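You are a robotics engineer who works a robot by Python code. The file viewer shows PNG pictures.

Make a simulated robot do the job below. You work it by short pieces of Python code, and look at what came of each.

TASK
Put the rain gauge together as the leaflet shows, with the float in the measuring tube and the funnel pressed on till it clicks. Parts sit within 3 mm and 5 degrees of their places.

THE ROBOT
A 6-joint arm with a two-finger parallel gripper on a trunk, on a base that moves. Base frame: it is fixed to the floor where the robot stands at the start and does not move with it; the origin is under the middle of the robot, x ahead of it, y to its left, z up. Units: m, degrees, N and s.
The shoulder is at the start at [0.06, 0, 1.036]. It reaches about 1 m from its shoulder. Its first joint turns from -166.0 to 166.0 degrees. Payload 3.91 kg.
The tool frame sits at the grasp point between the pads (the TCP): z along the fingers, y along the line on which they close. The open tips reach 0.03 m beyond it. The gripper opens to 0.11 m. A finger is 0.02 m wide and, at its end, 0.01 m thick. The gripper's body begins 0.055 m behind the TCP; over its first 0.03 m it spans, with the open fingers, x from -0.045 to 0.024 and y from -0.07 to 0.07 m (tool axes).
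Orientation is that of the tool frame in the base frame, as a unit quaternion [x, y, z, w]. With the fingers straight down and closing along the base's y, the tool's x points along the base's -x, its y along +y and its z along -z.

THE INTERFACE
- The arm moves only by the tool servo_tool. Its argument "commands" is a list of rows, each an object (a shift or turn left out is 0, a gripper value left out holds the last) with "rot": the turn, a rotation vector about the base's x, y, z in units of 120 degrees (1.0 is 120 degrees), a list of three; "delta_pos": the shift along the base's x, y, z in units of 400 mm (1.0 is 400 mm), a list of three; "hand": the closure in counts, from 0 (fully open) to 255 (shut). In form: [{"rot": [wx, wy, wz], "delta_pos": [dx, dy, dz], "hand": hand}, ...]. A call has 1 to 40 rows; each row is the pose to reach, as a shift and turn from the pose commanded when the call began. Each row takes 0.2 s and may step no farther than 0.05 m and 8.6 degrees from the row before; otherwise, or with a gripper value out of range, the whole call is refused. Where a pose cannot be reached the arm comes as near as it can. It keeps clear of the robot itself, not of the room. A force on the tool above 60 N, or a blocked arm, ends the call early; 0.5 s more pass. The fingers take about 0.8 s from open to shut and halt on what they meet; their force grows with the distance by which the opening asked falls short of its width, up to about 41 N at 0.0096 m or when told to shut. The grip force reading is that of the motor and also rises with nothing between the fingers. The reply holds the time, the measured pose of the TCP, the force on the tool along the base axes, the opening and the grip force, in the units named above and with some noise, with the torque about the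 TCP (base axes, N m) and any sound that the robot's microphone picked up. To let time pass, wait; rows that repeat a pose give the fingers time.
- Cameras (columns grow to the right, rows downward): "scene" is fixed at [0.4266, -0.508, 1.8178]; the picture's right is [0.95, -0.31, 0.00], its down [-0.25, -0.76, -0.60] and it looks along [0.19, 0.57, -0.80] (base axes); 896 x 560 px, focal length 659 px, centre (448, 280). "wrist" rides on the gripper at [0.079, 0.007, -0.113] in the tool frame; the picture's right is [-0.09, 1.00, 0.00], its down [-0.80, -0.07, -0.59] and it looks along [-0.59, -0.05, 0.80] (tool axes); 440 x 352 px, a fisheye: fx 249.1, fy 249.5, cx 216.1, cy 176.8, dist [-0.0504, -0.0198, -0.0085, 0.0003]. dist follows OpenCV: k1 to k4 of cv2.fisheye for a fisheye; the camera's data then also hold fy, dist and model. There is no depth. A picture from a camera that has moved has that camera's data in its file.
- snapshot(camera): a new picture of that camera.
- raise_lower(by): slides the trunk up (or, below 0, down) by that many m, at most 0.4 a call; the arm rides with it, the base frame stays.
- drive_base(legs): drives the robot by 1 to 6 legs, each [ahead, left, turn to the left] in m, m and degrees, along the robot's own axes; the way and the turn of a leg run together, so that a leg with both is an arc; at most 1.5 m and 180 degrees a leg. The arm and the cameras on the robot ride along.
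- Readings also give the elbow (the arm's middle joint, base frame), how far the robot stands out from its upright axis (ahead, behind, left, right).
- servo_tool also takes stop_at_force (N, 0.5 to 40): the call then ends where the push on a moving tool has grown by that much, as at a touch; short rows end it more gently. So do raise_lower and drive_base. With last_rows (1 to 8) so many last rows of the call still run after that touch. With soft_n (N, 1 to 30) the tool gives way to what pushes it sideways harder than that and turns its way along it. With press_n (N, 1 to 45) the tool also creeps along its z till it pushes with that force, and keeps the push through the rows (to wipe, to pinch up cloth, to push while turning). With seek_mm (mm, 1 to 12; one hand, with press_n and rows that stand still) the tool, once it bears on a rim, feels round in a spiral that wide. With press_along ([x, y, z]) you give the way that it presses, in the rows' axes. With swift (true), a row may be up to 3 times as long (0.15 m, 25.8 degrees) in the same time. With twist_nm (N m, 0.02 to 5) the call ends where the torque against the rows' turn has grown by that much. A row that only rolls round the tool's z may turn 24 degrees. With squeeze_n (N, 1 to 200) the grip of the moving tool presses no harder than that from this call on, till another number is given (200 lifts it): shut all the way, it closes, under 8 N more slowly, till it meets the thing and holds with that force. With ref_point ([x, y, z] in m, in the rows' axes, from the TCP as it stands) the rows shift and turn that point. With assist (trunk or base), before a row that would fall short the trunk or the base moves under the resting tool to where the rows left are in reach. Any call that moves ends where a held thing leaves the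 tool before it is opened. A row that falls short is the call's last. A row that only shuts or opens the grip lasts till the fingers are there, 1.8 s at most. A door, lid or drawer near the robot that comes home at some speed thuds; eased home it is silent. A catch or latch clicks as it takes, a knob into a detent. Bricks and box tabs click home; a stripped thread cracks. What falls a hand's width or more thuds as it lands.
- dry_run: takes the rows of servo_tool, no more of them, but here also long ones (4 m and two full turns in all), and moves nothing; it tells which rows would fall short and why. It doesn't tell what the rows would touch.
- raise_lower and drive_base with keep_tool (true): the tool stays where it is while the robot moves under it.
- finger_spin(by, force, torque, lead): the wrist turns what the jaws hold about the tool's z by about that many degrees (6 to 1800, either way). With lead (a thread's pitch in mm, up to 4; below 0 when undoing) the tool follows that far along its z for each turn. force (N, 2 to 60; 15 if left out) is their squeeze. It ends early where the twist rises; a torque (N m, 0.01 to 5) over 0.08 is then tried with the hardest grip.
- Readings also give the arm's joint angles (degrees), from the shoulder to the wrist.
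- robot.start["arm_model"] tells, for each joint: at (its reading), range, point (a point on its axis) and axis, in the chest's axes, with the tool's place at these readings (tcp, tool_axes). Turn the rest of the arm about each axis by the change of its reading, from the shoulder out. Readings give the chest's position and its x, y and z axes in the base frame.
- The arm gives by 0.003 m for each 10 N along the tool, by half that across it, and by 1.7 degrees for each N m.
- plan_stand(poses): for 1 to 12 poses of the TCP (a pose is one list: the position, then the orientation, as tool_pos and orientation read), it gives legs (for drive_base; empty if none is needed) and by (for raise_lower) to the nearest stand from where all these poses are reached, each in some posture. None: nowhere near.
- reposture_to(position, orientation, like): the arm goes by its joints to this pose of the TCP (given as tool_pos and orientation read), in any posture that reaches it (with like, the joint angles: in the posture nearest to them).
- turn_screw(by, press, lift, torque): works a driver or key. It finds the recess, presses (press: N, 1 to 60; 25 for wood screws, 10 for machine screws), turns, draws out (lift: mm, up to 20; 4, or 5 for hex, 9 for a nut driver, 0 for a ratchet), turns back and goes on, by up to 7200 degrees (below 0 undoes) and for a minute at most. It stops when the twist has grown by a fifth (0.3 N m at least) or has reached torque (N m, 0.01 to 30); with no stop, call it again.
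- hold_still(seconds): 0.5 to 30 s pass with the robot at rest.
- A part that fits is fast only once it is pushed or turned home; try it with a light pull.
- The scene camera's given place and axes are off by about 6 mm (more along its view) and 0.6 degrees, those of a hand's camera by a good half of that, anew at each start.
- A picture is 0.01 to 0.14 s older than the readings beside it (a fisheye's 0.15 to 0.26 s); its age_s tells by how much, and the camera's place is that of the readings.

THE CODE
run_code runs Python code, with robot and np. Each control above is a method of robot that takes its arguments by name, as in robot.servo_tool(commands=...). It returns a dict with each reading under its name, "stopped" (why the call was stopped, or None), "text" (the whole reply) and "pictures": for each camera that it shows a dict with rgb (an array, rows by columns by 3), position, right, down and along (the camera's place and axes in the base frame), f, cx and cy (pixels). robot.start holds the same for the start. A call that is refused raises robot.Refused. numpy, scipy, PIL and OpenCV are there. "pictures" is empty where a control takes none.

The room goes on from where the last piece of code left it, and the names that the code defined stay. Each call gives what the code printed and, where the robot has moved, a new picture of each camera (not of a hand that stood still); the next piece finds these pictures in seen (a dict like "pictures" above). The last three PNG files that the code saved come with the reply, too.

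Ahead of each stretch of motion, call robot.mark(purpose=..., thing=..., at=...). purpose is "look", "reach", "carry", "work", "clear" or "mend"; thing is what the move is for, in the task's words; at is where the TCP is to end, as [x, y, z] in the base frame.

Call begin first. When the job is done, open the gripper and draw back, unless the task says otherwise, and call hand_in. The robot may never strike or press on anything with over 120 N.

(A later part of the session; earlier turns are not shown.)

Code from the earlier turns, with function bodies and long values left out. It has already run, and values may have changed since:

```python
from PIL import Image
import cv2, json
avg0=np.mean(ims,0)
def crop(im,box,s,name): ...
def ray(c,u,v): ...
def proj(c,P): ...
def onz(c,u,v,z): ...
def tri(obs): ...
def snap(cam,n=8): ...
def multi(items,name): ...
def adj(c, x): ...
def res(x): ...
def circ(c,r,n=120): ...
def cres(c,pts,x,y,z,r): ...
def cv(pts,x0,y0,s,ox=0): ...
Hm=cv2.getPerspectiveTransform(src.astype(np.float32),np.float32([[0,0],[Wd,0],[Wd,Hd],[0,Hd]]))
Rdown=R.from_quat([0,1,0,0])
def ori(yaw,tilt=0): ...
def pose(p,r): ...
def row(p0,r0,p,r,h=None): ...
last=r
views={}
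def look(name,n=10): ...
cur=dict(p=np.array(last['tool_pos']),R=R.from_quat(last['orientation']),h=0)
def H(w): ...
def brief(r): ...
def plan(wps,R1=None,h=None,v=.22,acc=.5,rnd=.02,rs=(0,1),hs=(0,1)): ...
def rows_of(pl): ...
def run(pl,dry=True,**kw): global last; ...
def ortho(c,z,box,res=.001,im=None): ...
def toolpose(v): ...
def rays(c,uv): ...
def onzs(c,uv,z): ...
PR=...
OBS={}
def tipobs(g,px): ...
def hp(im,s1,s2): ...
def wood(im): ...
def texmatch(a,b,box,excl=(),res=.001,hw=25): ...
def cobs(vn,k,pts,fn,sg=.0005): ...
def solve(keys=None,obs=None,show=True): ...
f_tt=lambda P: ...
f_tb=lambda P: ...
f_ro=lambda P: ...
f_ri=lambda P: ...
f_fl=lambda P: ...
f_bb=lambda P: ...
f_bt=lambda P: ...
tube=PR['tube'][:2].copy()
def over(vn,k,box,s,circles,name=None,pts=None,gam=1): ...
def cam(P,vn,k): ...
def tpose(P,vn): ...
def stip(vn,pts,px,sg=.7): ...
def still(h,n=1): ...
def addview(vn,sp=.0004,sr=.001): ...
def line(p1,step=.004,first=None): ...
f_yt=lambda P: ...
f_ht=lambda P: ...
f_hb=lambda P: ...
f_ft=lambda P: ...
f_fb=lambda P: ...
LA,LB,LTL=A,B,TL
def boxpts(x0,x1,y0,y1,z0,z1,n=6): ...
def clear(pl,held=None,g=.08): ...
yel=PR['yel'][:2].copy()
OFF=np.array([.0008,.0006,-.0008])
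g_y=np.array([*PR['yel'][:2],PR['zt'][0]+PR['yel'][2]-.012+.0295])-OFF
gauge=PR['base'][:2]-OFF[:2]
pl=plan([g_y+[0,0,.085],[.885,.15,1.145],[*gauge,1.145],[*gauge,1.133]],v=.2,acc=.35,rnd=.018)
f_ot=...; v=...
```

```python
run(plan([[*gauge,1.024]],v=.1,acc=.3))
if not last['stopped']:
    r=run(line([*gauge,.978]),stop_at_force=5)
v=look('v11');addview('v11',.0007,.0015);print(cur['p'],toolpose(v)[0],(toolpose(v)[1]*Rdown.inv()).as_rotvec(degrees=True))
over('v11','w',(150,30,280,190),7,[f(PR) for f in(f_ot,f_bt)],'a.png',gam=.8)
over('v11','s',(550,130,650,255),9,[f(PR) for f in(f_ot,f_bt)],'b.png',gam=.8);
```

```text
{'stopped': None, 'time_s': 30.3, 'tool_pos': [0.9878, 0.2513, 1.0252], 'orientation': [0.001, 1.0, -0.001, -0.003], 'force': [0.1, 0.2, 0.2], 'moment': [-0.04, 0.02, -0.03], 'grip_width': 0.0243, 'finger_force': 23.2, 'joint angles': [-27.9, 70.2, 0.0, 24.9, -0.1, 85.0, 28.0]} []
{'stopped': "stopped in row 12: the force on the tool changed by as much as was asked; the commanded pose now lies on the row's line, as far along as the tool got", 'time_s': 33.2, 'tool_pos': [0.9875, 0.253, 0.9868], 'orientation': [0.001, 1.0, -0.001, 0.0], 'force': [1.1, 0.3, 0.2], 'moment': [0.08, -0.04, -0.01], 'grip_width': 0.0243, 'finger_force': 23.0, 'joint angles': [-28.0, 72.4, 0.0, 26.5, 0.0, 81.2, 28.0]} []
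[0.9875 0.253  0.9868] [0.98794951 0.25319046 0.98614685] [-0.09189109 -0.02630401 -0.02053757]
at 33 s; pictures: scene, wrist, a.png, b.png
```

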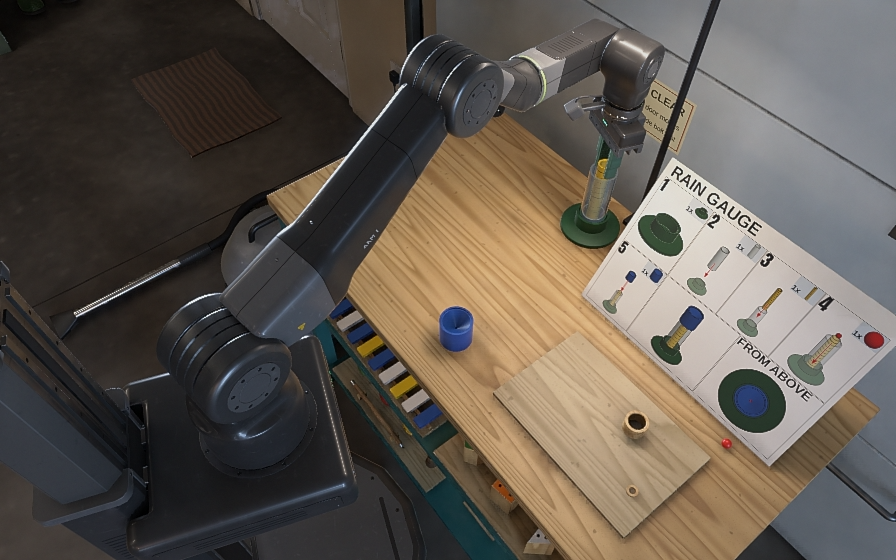

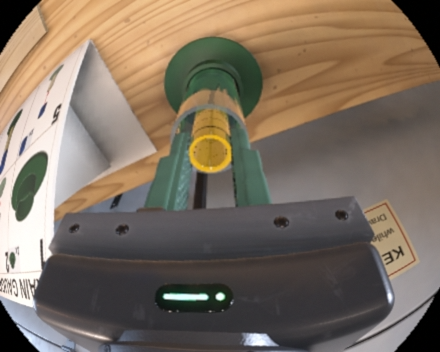

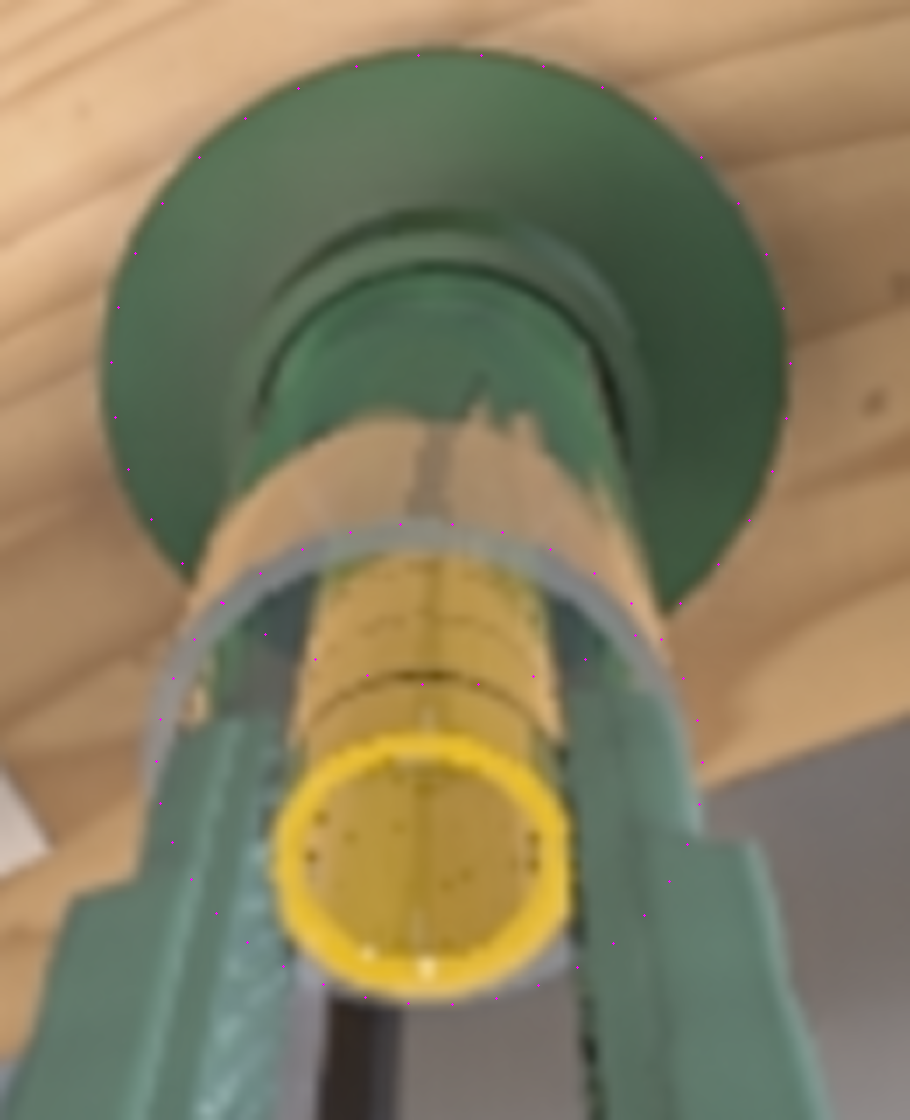

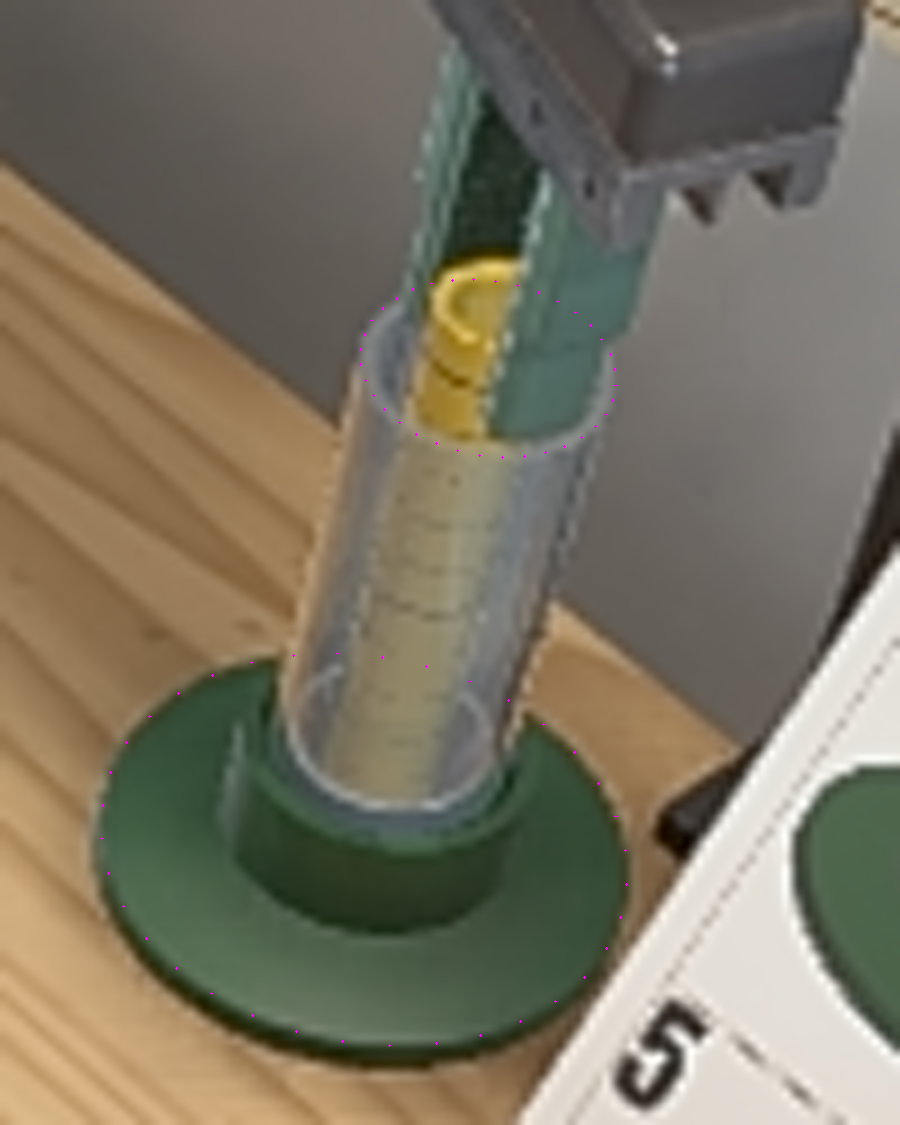

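```python
def leafcrop(box,s):
    T=np.array([[s,0,-box[0]*s],[0,s,-box[1]*s],[0,0,1]])@Hm
    return np.clip(cv2.warpPerspective(avg0,T,(int((box[2]-box[0])*s),int((box[3]-box[1])*s)),flags=cv2.INTER_CUBIC),0,255).astype(np.uint8)
Image.fromarray(np.hstack([leafcrop((1150,170,1390,600),3),leafcrop((525,605,765,1035),3)])).save('a.png')
PR['yin']=np.array([*PR['base'][:2],.173,.0131]);f_yi=lambda P:(*P['yin'][:2],P['zt'][0]+P['yin'][2],P['yin'][3])
OBS['w11_yi']=cobs('v11','w',cv([(422,732),(573,862),(425,996),(272,862),(315,768),(530,768),(530,958),(316,958)],150,30,7),f_yi,.0003)
OBS['s11_yi']=cobs('v11','s',cv([(500,257),(431,300),(455,267),(470,340)],550,130,9),f_yi,.001)
OBS['p_yi']=lambda P:np.r_[(P['yin'][3]-P['yel'][3])/.0001]
OBS['w11_ot']=cobs('v11','w',cv([(420,519),(280,553),(185,635),(143,750),(560,555),(655,640)],150,30,7),f_ot,.0003)
OBS['w10_ot']=cobs('v10','w',cv([(383,317),(206,475),(559,475),(260,362),(506,360),(515,578),(250,585)],165,25,8),f_ot,.0005)
OBS['s10_ot']=cobs('v10','s',cv([(280,700),(480,715),(385,776),(315,652),(455,668),(310,752),(455,758)],550,70,7),f_ot,.0008)
OBS['p_ot']=lambda P:np.r_[(P['out'][3]-P['tube'][3])/.0001,(P['out'][2]-P['tube'][2]-.017)/.0007]
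for it in range(2):
    for k in('10','11'):
        OBS['tex'+k]=texmatch(('v0','s'),('v'+k,'w'),(.75,1.1,-.2,.7),[(*tube,.032,.145),(*PR['base'][:2],.04,.2)])
        OBS['tex4_'+k]=texmatch(('v4','w'),('v'+k,'w'),(.75,1.1,-.2,.7),[(*tube,.032,.145),(*PR['base'][:2],.04,.2)])
    solve(show=False)
for k in('xw','zt','base','out','yin','ball','d_v10','d_v11','d_v5'):print(k,PR[k].round(4))
print(tpose(PR,'v11')[0])
print(clear([(np.array([*PR['ball'][:2],.829]),ori(19),0)],g=.04),clear([(np.array([*PR['ball'][:2],.829]),ori(0),0)],g=.04),clear([(np.array([PR['ball'][0]-.004,PR['ball'][1],.829]),ori(19,10),0)],g=.04))
```

```text
('v0', 's') ('v10', 'w') 51 patches
('v4', 'w') ('v10', 'w') 40 patches
('v0', 's') ('v11', 'w') 41 patches
('v4', 'w') ('v11', 'w') 40 patches
('v0', 's') ('v10', 'w') 54 patches
('v4', 'w') ('v10', 'w') 41 patches
('v0', 's') ('v11', 'w') 42 patches
('v4', 'w') ('v11', 'w') 38 patches
xw [ 0.0041  0.0011  0.001   0.0028 -0.0034 -0.0038]
zt [0.7966]
base [0.9885 0.2528 0.044  0.033  0.0265 0.0171 0.0589 0.0097]
out [0.9882 0.2524 0.1568 0.0261]
yin [0.9875 0.2533 0.1746 0.0132]
ball [ 0.9916 -0.2421  0.008 ]
d_v10 [ 0.0002  0.0019 -0.0011  0.0015 -0.0014  0.0011]
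d_v11 [ 0.0001  0.0003 -0.0001 -0.0005  0.0011  0.0002]
d_v5 [-0.0004 -0.0003  0.001   0.0003  0.0004 -0.0013]
[0.98799958 0.25346967 0.98606968]
leaflet clearance 0.015 row 0 of 1
leaflet clearance 0.0 row 0 of 1
leaflet clearance 0.014 row 0 of 1
0.014536387526894894 0.00010934731000559541 0.014120549190009888
at 33 s; pictures: a.png
```

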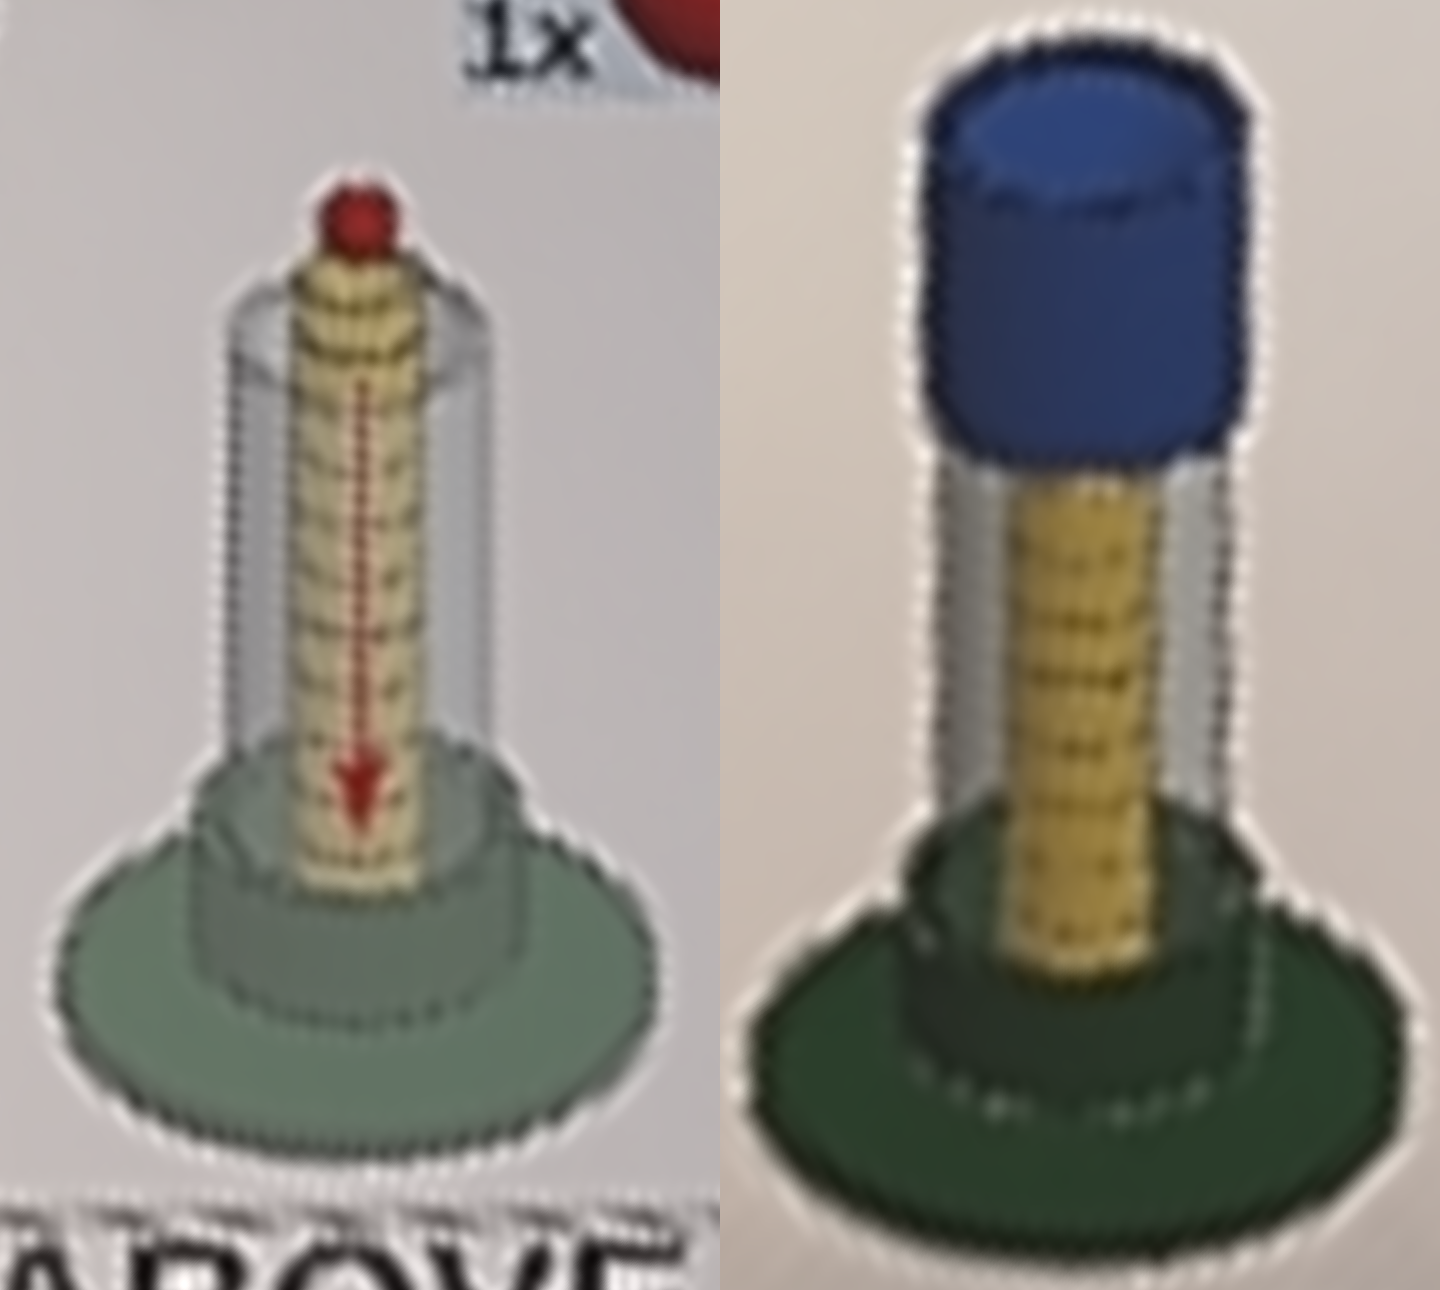

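```python
robot.mark(purpose='work',thing='press the measuring tube home',at=[*map(float,gauge),.986])
r=run(still(None,5),dry=False,press_n=14)
v=look('v12');addview('v12',.0007,.0015);print(toolpose(views['v11'])[0],toolpose(v)[0])
multi([(views[k]['w']['rgb'],(160,30,270,185),7) for k in('v11','v12')],'a.png')
multi([(views[k]['s']['rgb'],(565,140,635,240),11) for k in('v11','v12')],'b.png')
```

```text
{'stopped': None, 'time_s': 34.5, 'tool_pos': [0.9878, 0.2529, 0.9865], 'orientation': [-0.002, 1.0, 0.001, 0.001], 'force': [-1.2, 0.4, 14.7], 'moment': [0.09, 0.03, -0.01], 'grip_width': 0.0243, 'finger_force': 23.4, 'joint angles': [-27.9, 72.6, 0.0, 26.2, 0.0, 81.0, 27.9]} []
[0.98794951 0.25319046 0.98614685] [0.98782969 0.25306237 0.9865148 ]
at 35 s; pictures: scene, wrist, a.png, b.png
```

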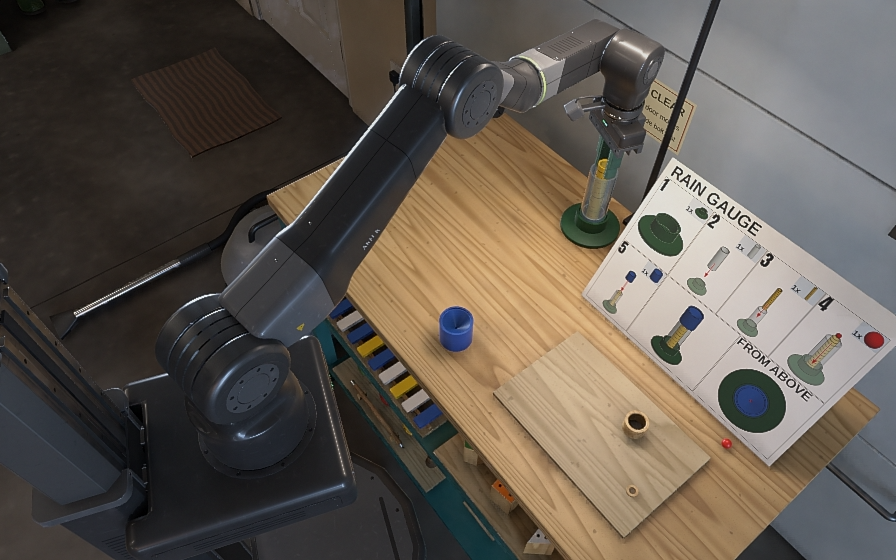

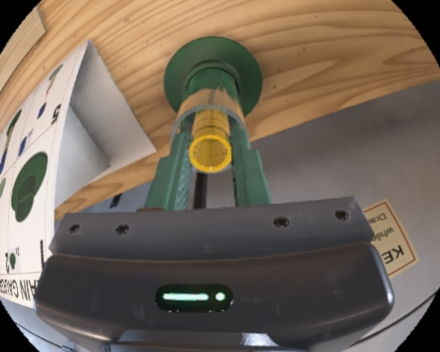

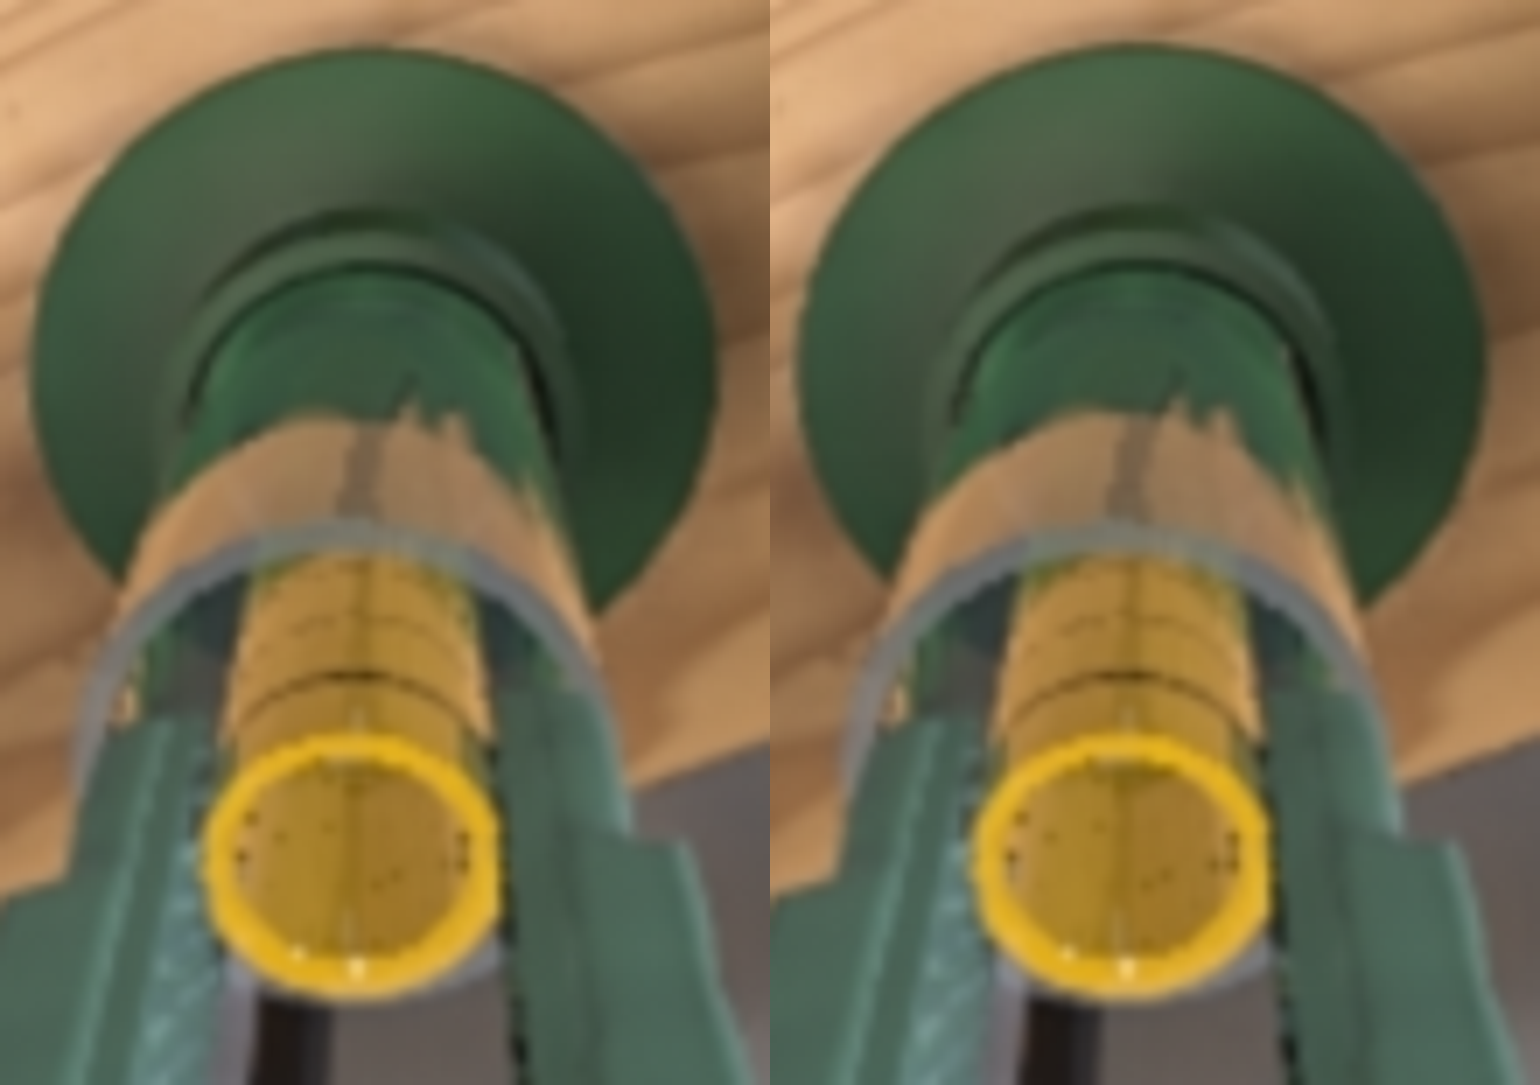

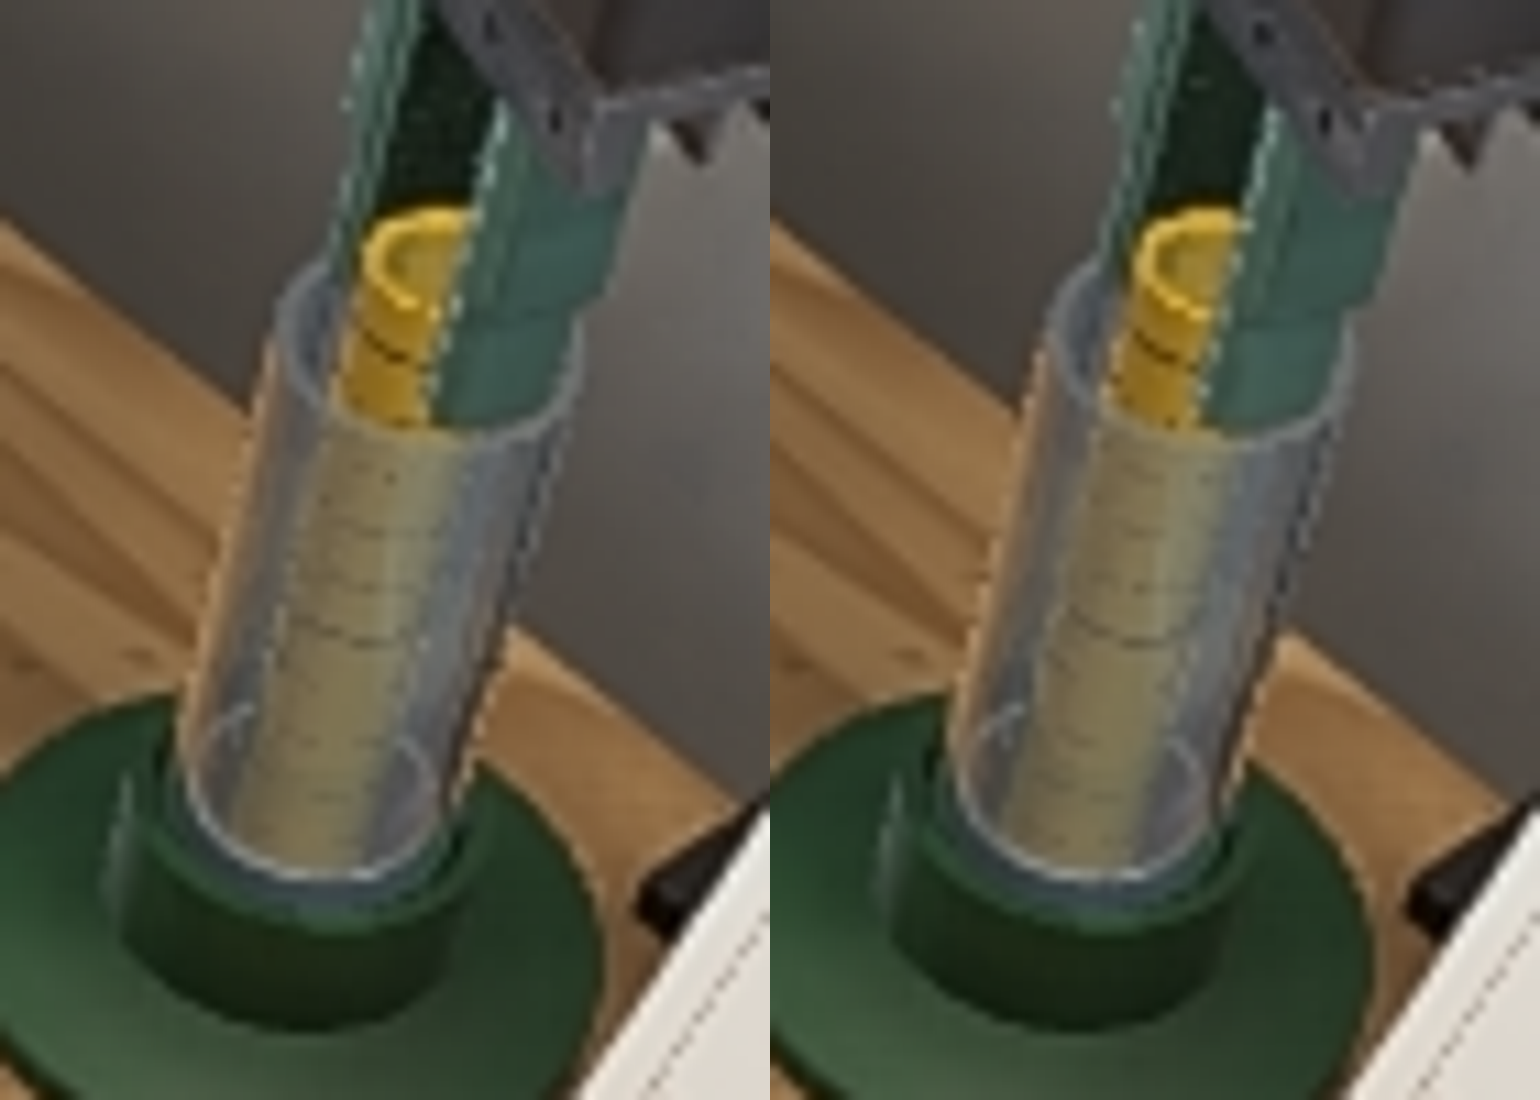

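```python
robot.mark(purpose='clear',thing='measuring tube',at=[*map(float,gauge),1.02])
cur['p']=np.array([.9877,.2527,.9793]);cur['R']=ori(0)
p=np.array([.9877,.2527,.9863])
run([(p,ori(0),None),(p,ori(0),H(.038))],dry=False)
v=look('v13');addview('v13',.001,.002);print(toolpose(v)[0])
multi([(views[k]['w']['rgb'],(160,30,270,185),7) for k in('v12','v13')],'a.png')
multi([(views[k]['s']['rgb'],(565,140,635,240),11) for k in('v12','v13')],'b.png')
```

```text
{'stopped': None, 'time_s': 35.4, 'tool_pos': [0.9876, 0.2522, 0.987], 'orientation': [-0.001, 1.0, 0.0, 0.0], 'force': [-0.2, 0.3, 2.6], 'moment': [-0.03, -0.02, 0.02], 'grip_width': 0.0374, 'finger_force': 0.1, 'joint angles': [-27.9, 72.2, 0.0, 26.8, 0.0, 80.8, 27.9]} []
[0.98726795 0.25270327 0.98655641]
at 36 s; pictures: scene, wrist, a.png, b.png
```

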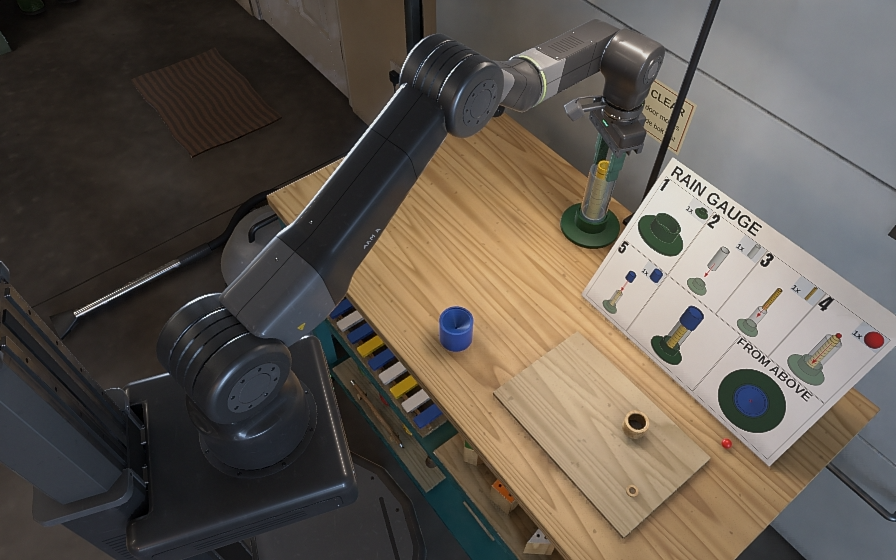

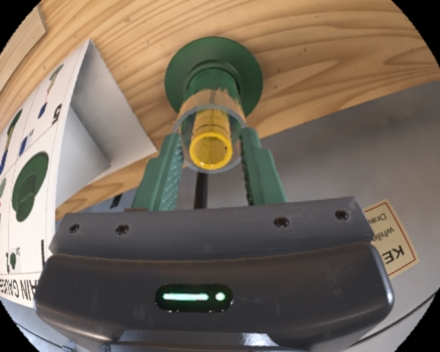

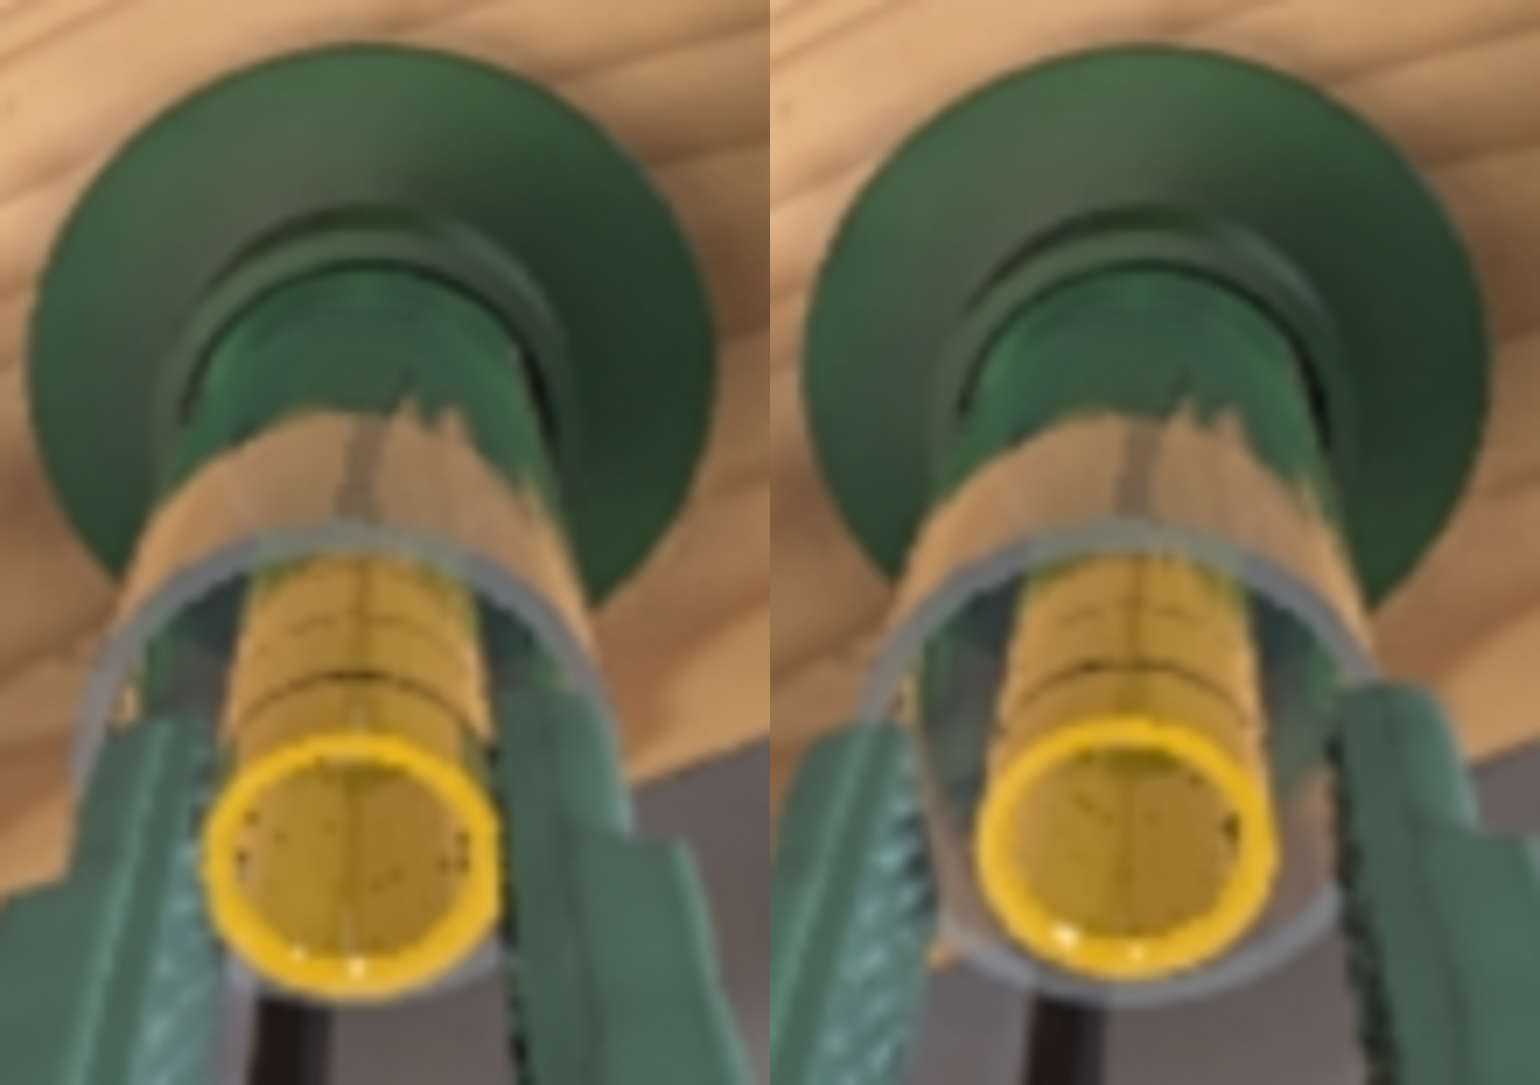

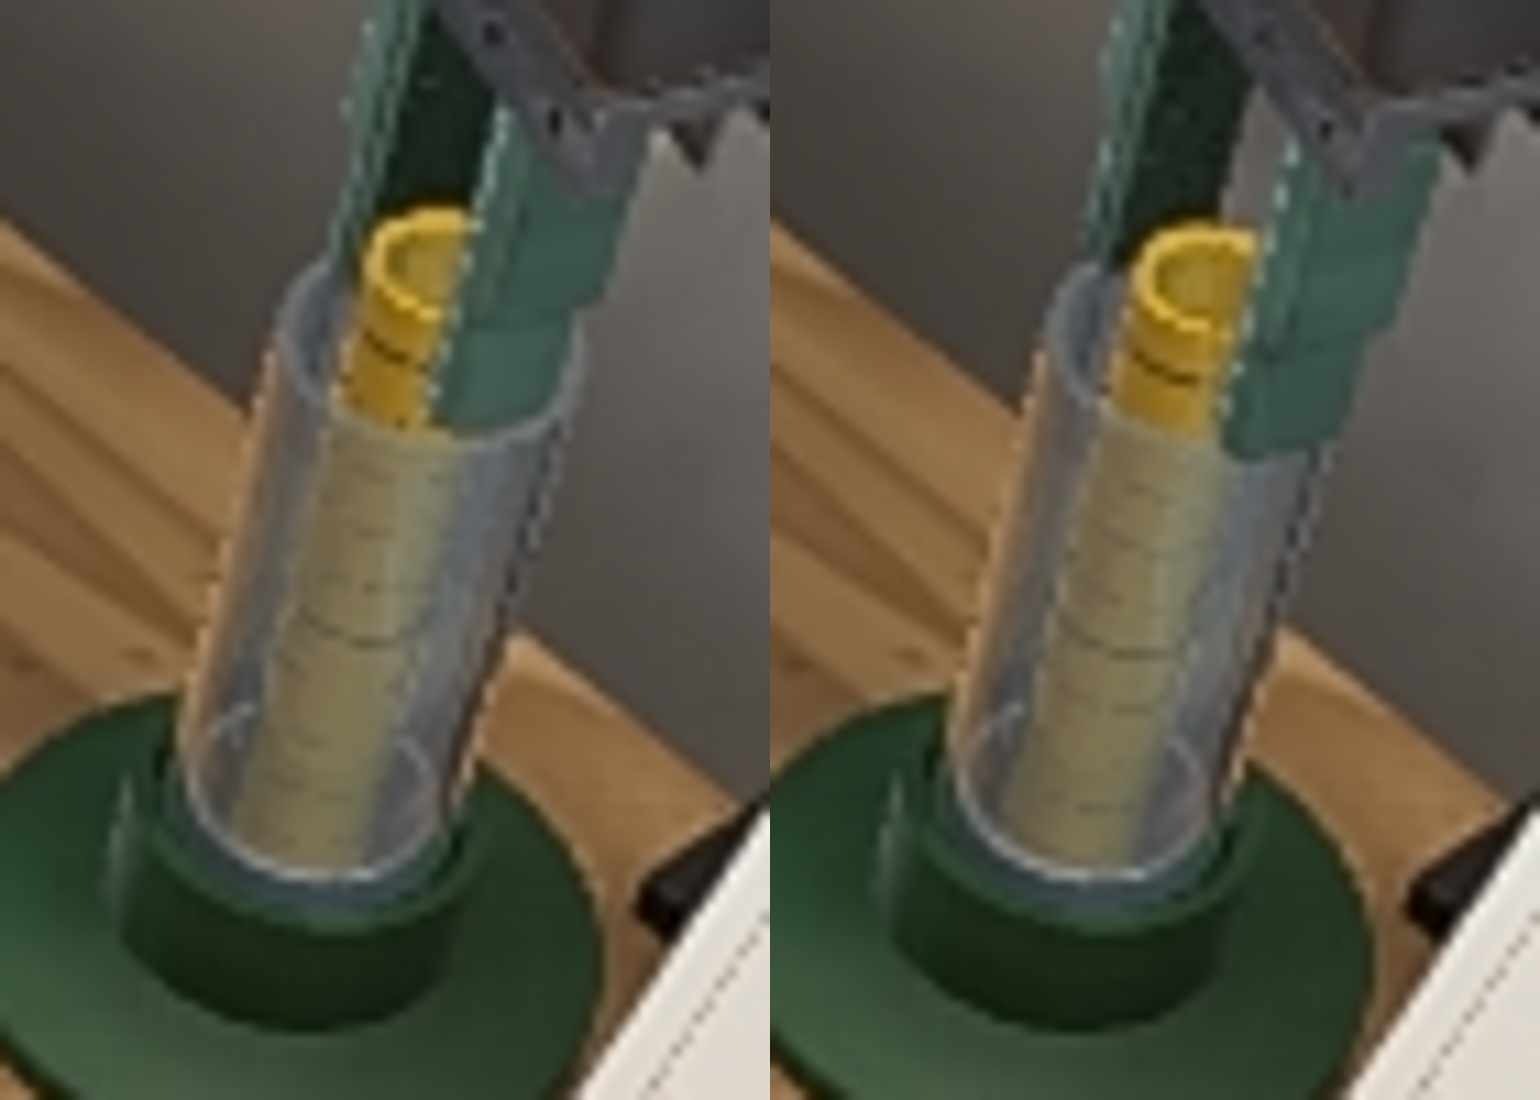

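```python
Sc=cam(PR,'v0','s');zt=PR['zt'][0]
print('leaflet foot corner',tri([(Sc,582,296),(cam(PR,'v2','w'),100+68/6,20+620/6)]),LA)
ball=PR['ball'][:2]-OFF[:2]
pl=plan([[.9877,.2527,1.045],[.88,.15,1.03],[ball[0]-.01,ball[1]+.01,.92],[*ball,.868]],ori(19),H(.034),rnd=.018,rs=(.08,.7),hs=(.3,.8))
print([round(clear([q],g=.036),3) for q in pl[::2]])
if clear(pl,g=.036)>.022:
    robot.mark(purpose='reach',thing='float',at=[*map(float,ball),.833])
    run(pl+[pl[-1]]*2)
    v=look('v14');addview('v14',.001,.002);print(cur['p'],toolpose(v)[0],(toolpose(v)[1]*ori(19).inv()).as_rotvec(degrees=True))
    over('v14','w',(120,50,300,210),6,[(*PR['ball'][:2],PR['zt'][0]+.008,.008),np.linspace(LA,LB,80)],'a.png')
    over('v14','s',(680,360,800,480),8,[(*PR['ball'][:2],PR['zt'][0]+.008,.008)],'b.png');
```

```text
leaflet foot corner (array([0.89887806, 0.09983551, 0.79730959]), [array([-0.16,  0.09]), array([-0.  ,  0.18])]) [0.89981289 0.09998826 0.79592204]
leaflet clearance 0.035 row 0 of 1
leaflet clearance 0.042 row 0 of 1
leaflet clearance 0.081 row 0 of 1
leaflet clearance 0.081 row 0 of 1
leaflet clearance 0.075 row 0 of 1
leaflet clearance 0.072 row 0 of 1
leaflet clearance 0.068 row 0 of 1
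leaflet clearance 0.055 row 0 of 1
leaflet clearance 0.033 row 0 of 1
[np.float64(0.035), np.float64(0.042), np.float64(0.081), np.float64(0.081), np.float64(0.075), np.float64(0.072), np.float64(0.068), np.float64(0.055), np.float64(0.033)]
leaflet clearance 0.033 row 16 of 17
{'stopped': None, 'time_s': 40.0, 'tool_pos': [0.9906, -0.2425, 0.8675], 'orientation': [-0.166, 0.986, 0.002, -0.001], 'force': [0.2, -0.1, -0.9], 'moment': [0.0, -0.01, 0.01], 'grip_width': 0.0347, 'finger_force': 0.0, 'joint angles': [11.3, 76.8, 0.0, 37.5, 0.2, 65.7, -30.3]} []
[ 0.99079542 -0.2426509   0.868     ] [ 0.99009846 -0.24337685  0.86653372] [ 0.17643685  0.09472839 -0.05585758]
at 40 s; pictures: scene, wrist, a.png, b.png
```

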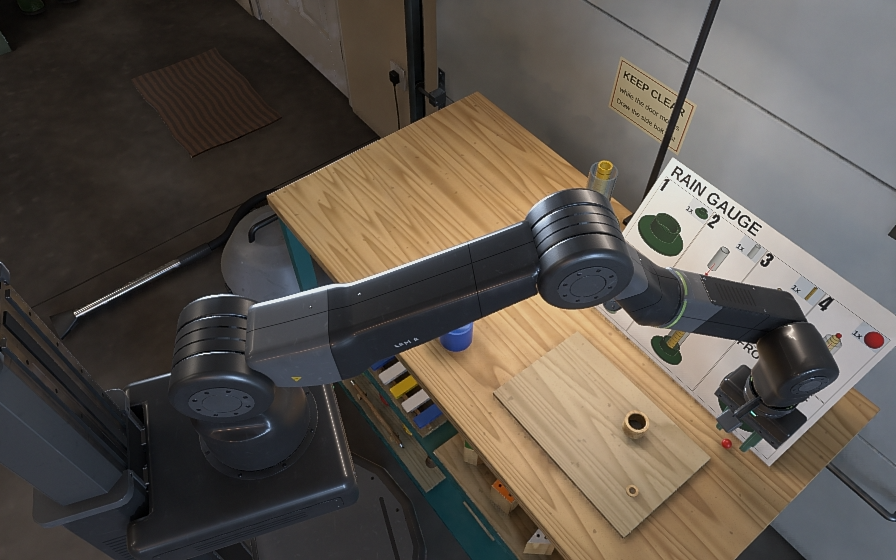

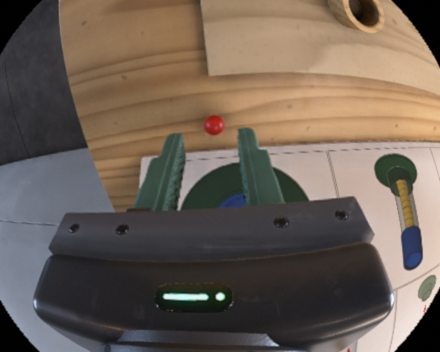

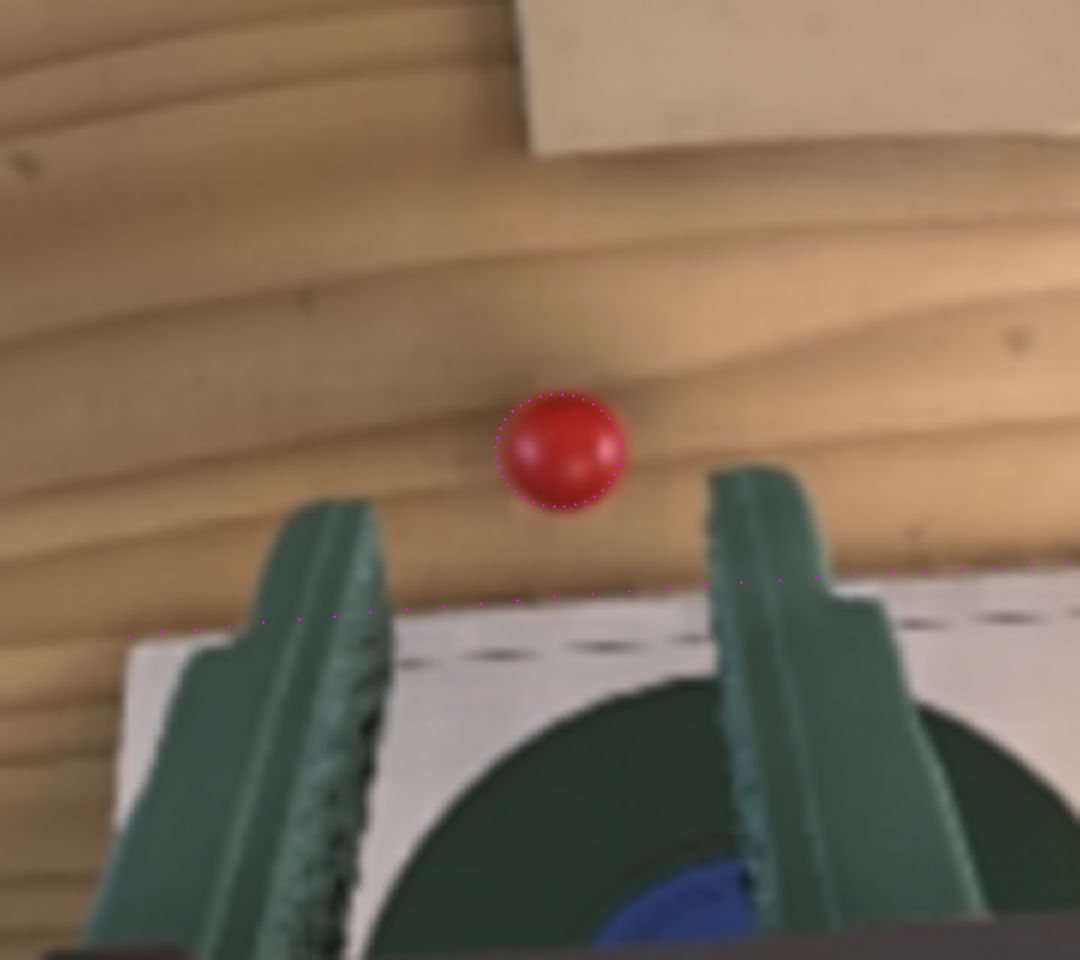

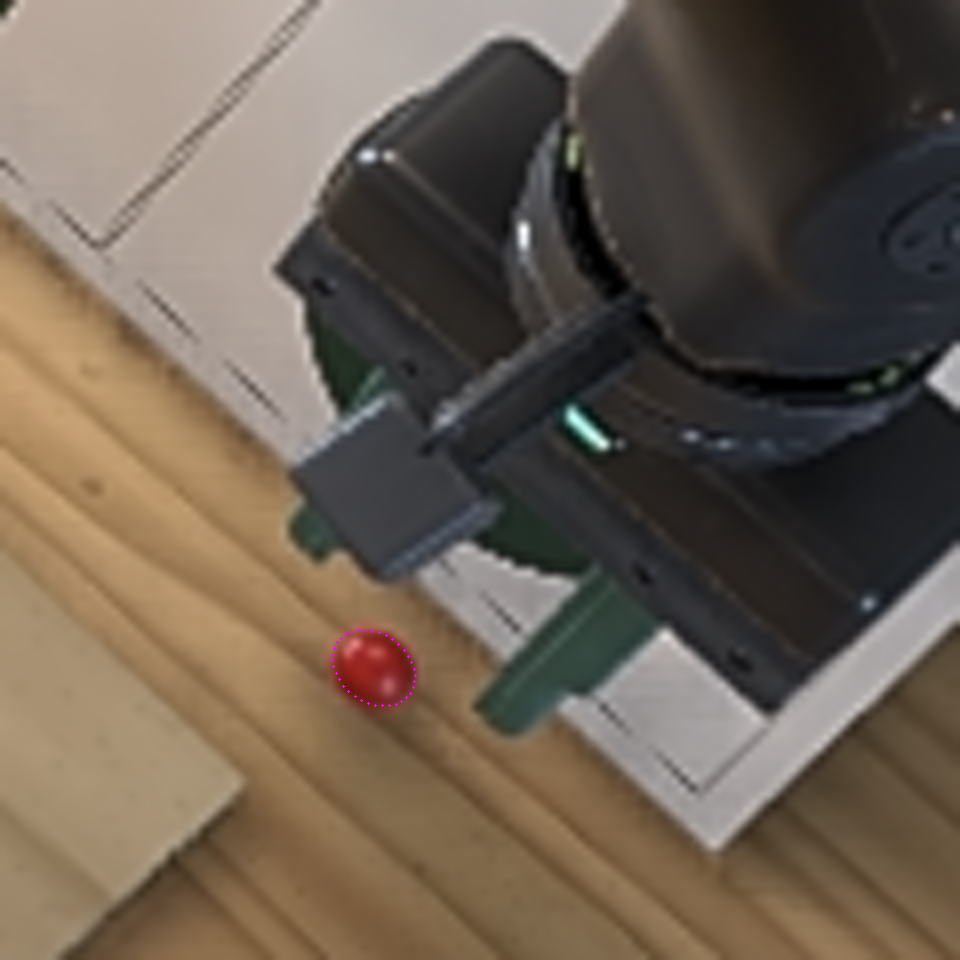

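```python
c=cam(PR,'v14','w');b=onz(c,120+565/6,50+452/6,zt+.008);tp,Rm=tpose(PR,'v14');print(b,b-tp,Rm.inv().apply(b-tp))
g_b=cur['p']+np.r_[(b-tp)[:2]*.8,0];g_b[2]=.8332
pl=plan([g_b+[0,0,.015],g_b],h=H(.025),v=.06,rnd=.005)
run(pl+[pl[-1]])
v=look('v15');addview('v15',.001,.002)
crop(v['w']['rgb'],(150,100,280,210),8,'a.png')
```

```text
[ 0.99147246 -0.24117563  0.80456339] [ 0.001374    0.00220121 -0.06197033] [-0.00204904  0.00142214  0.06197446]
{'stopped': None, 'time_s': 41.2, 'tool_pos': [0.9924, -0.2404, 0.8326], 'orientation': [-0.166, 0.986, -0.002, -0.004], 'force': [0.3, -0.3, 0.0], 'moment': [0.01, 0.01, 0.0], 'grip_width': 0.0245, 'finger_force': 0.1, 'joint angles': [11.0, 80.3, 0.0, 35.8, -0.3, 64.1, -29.8]} []
at 41 s; pictures: scene, wrist, a.png
```

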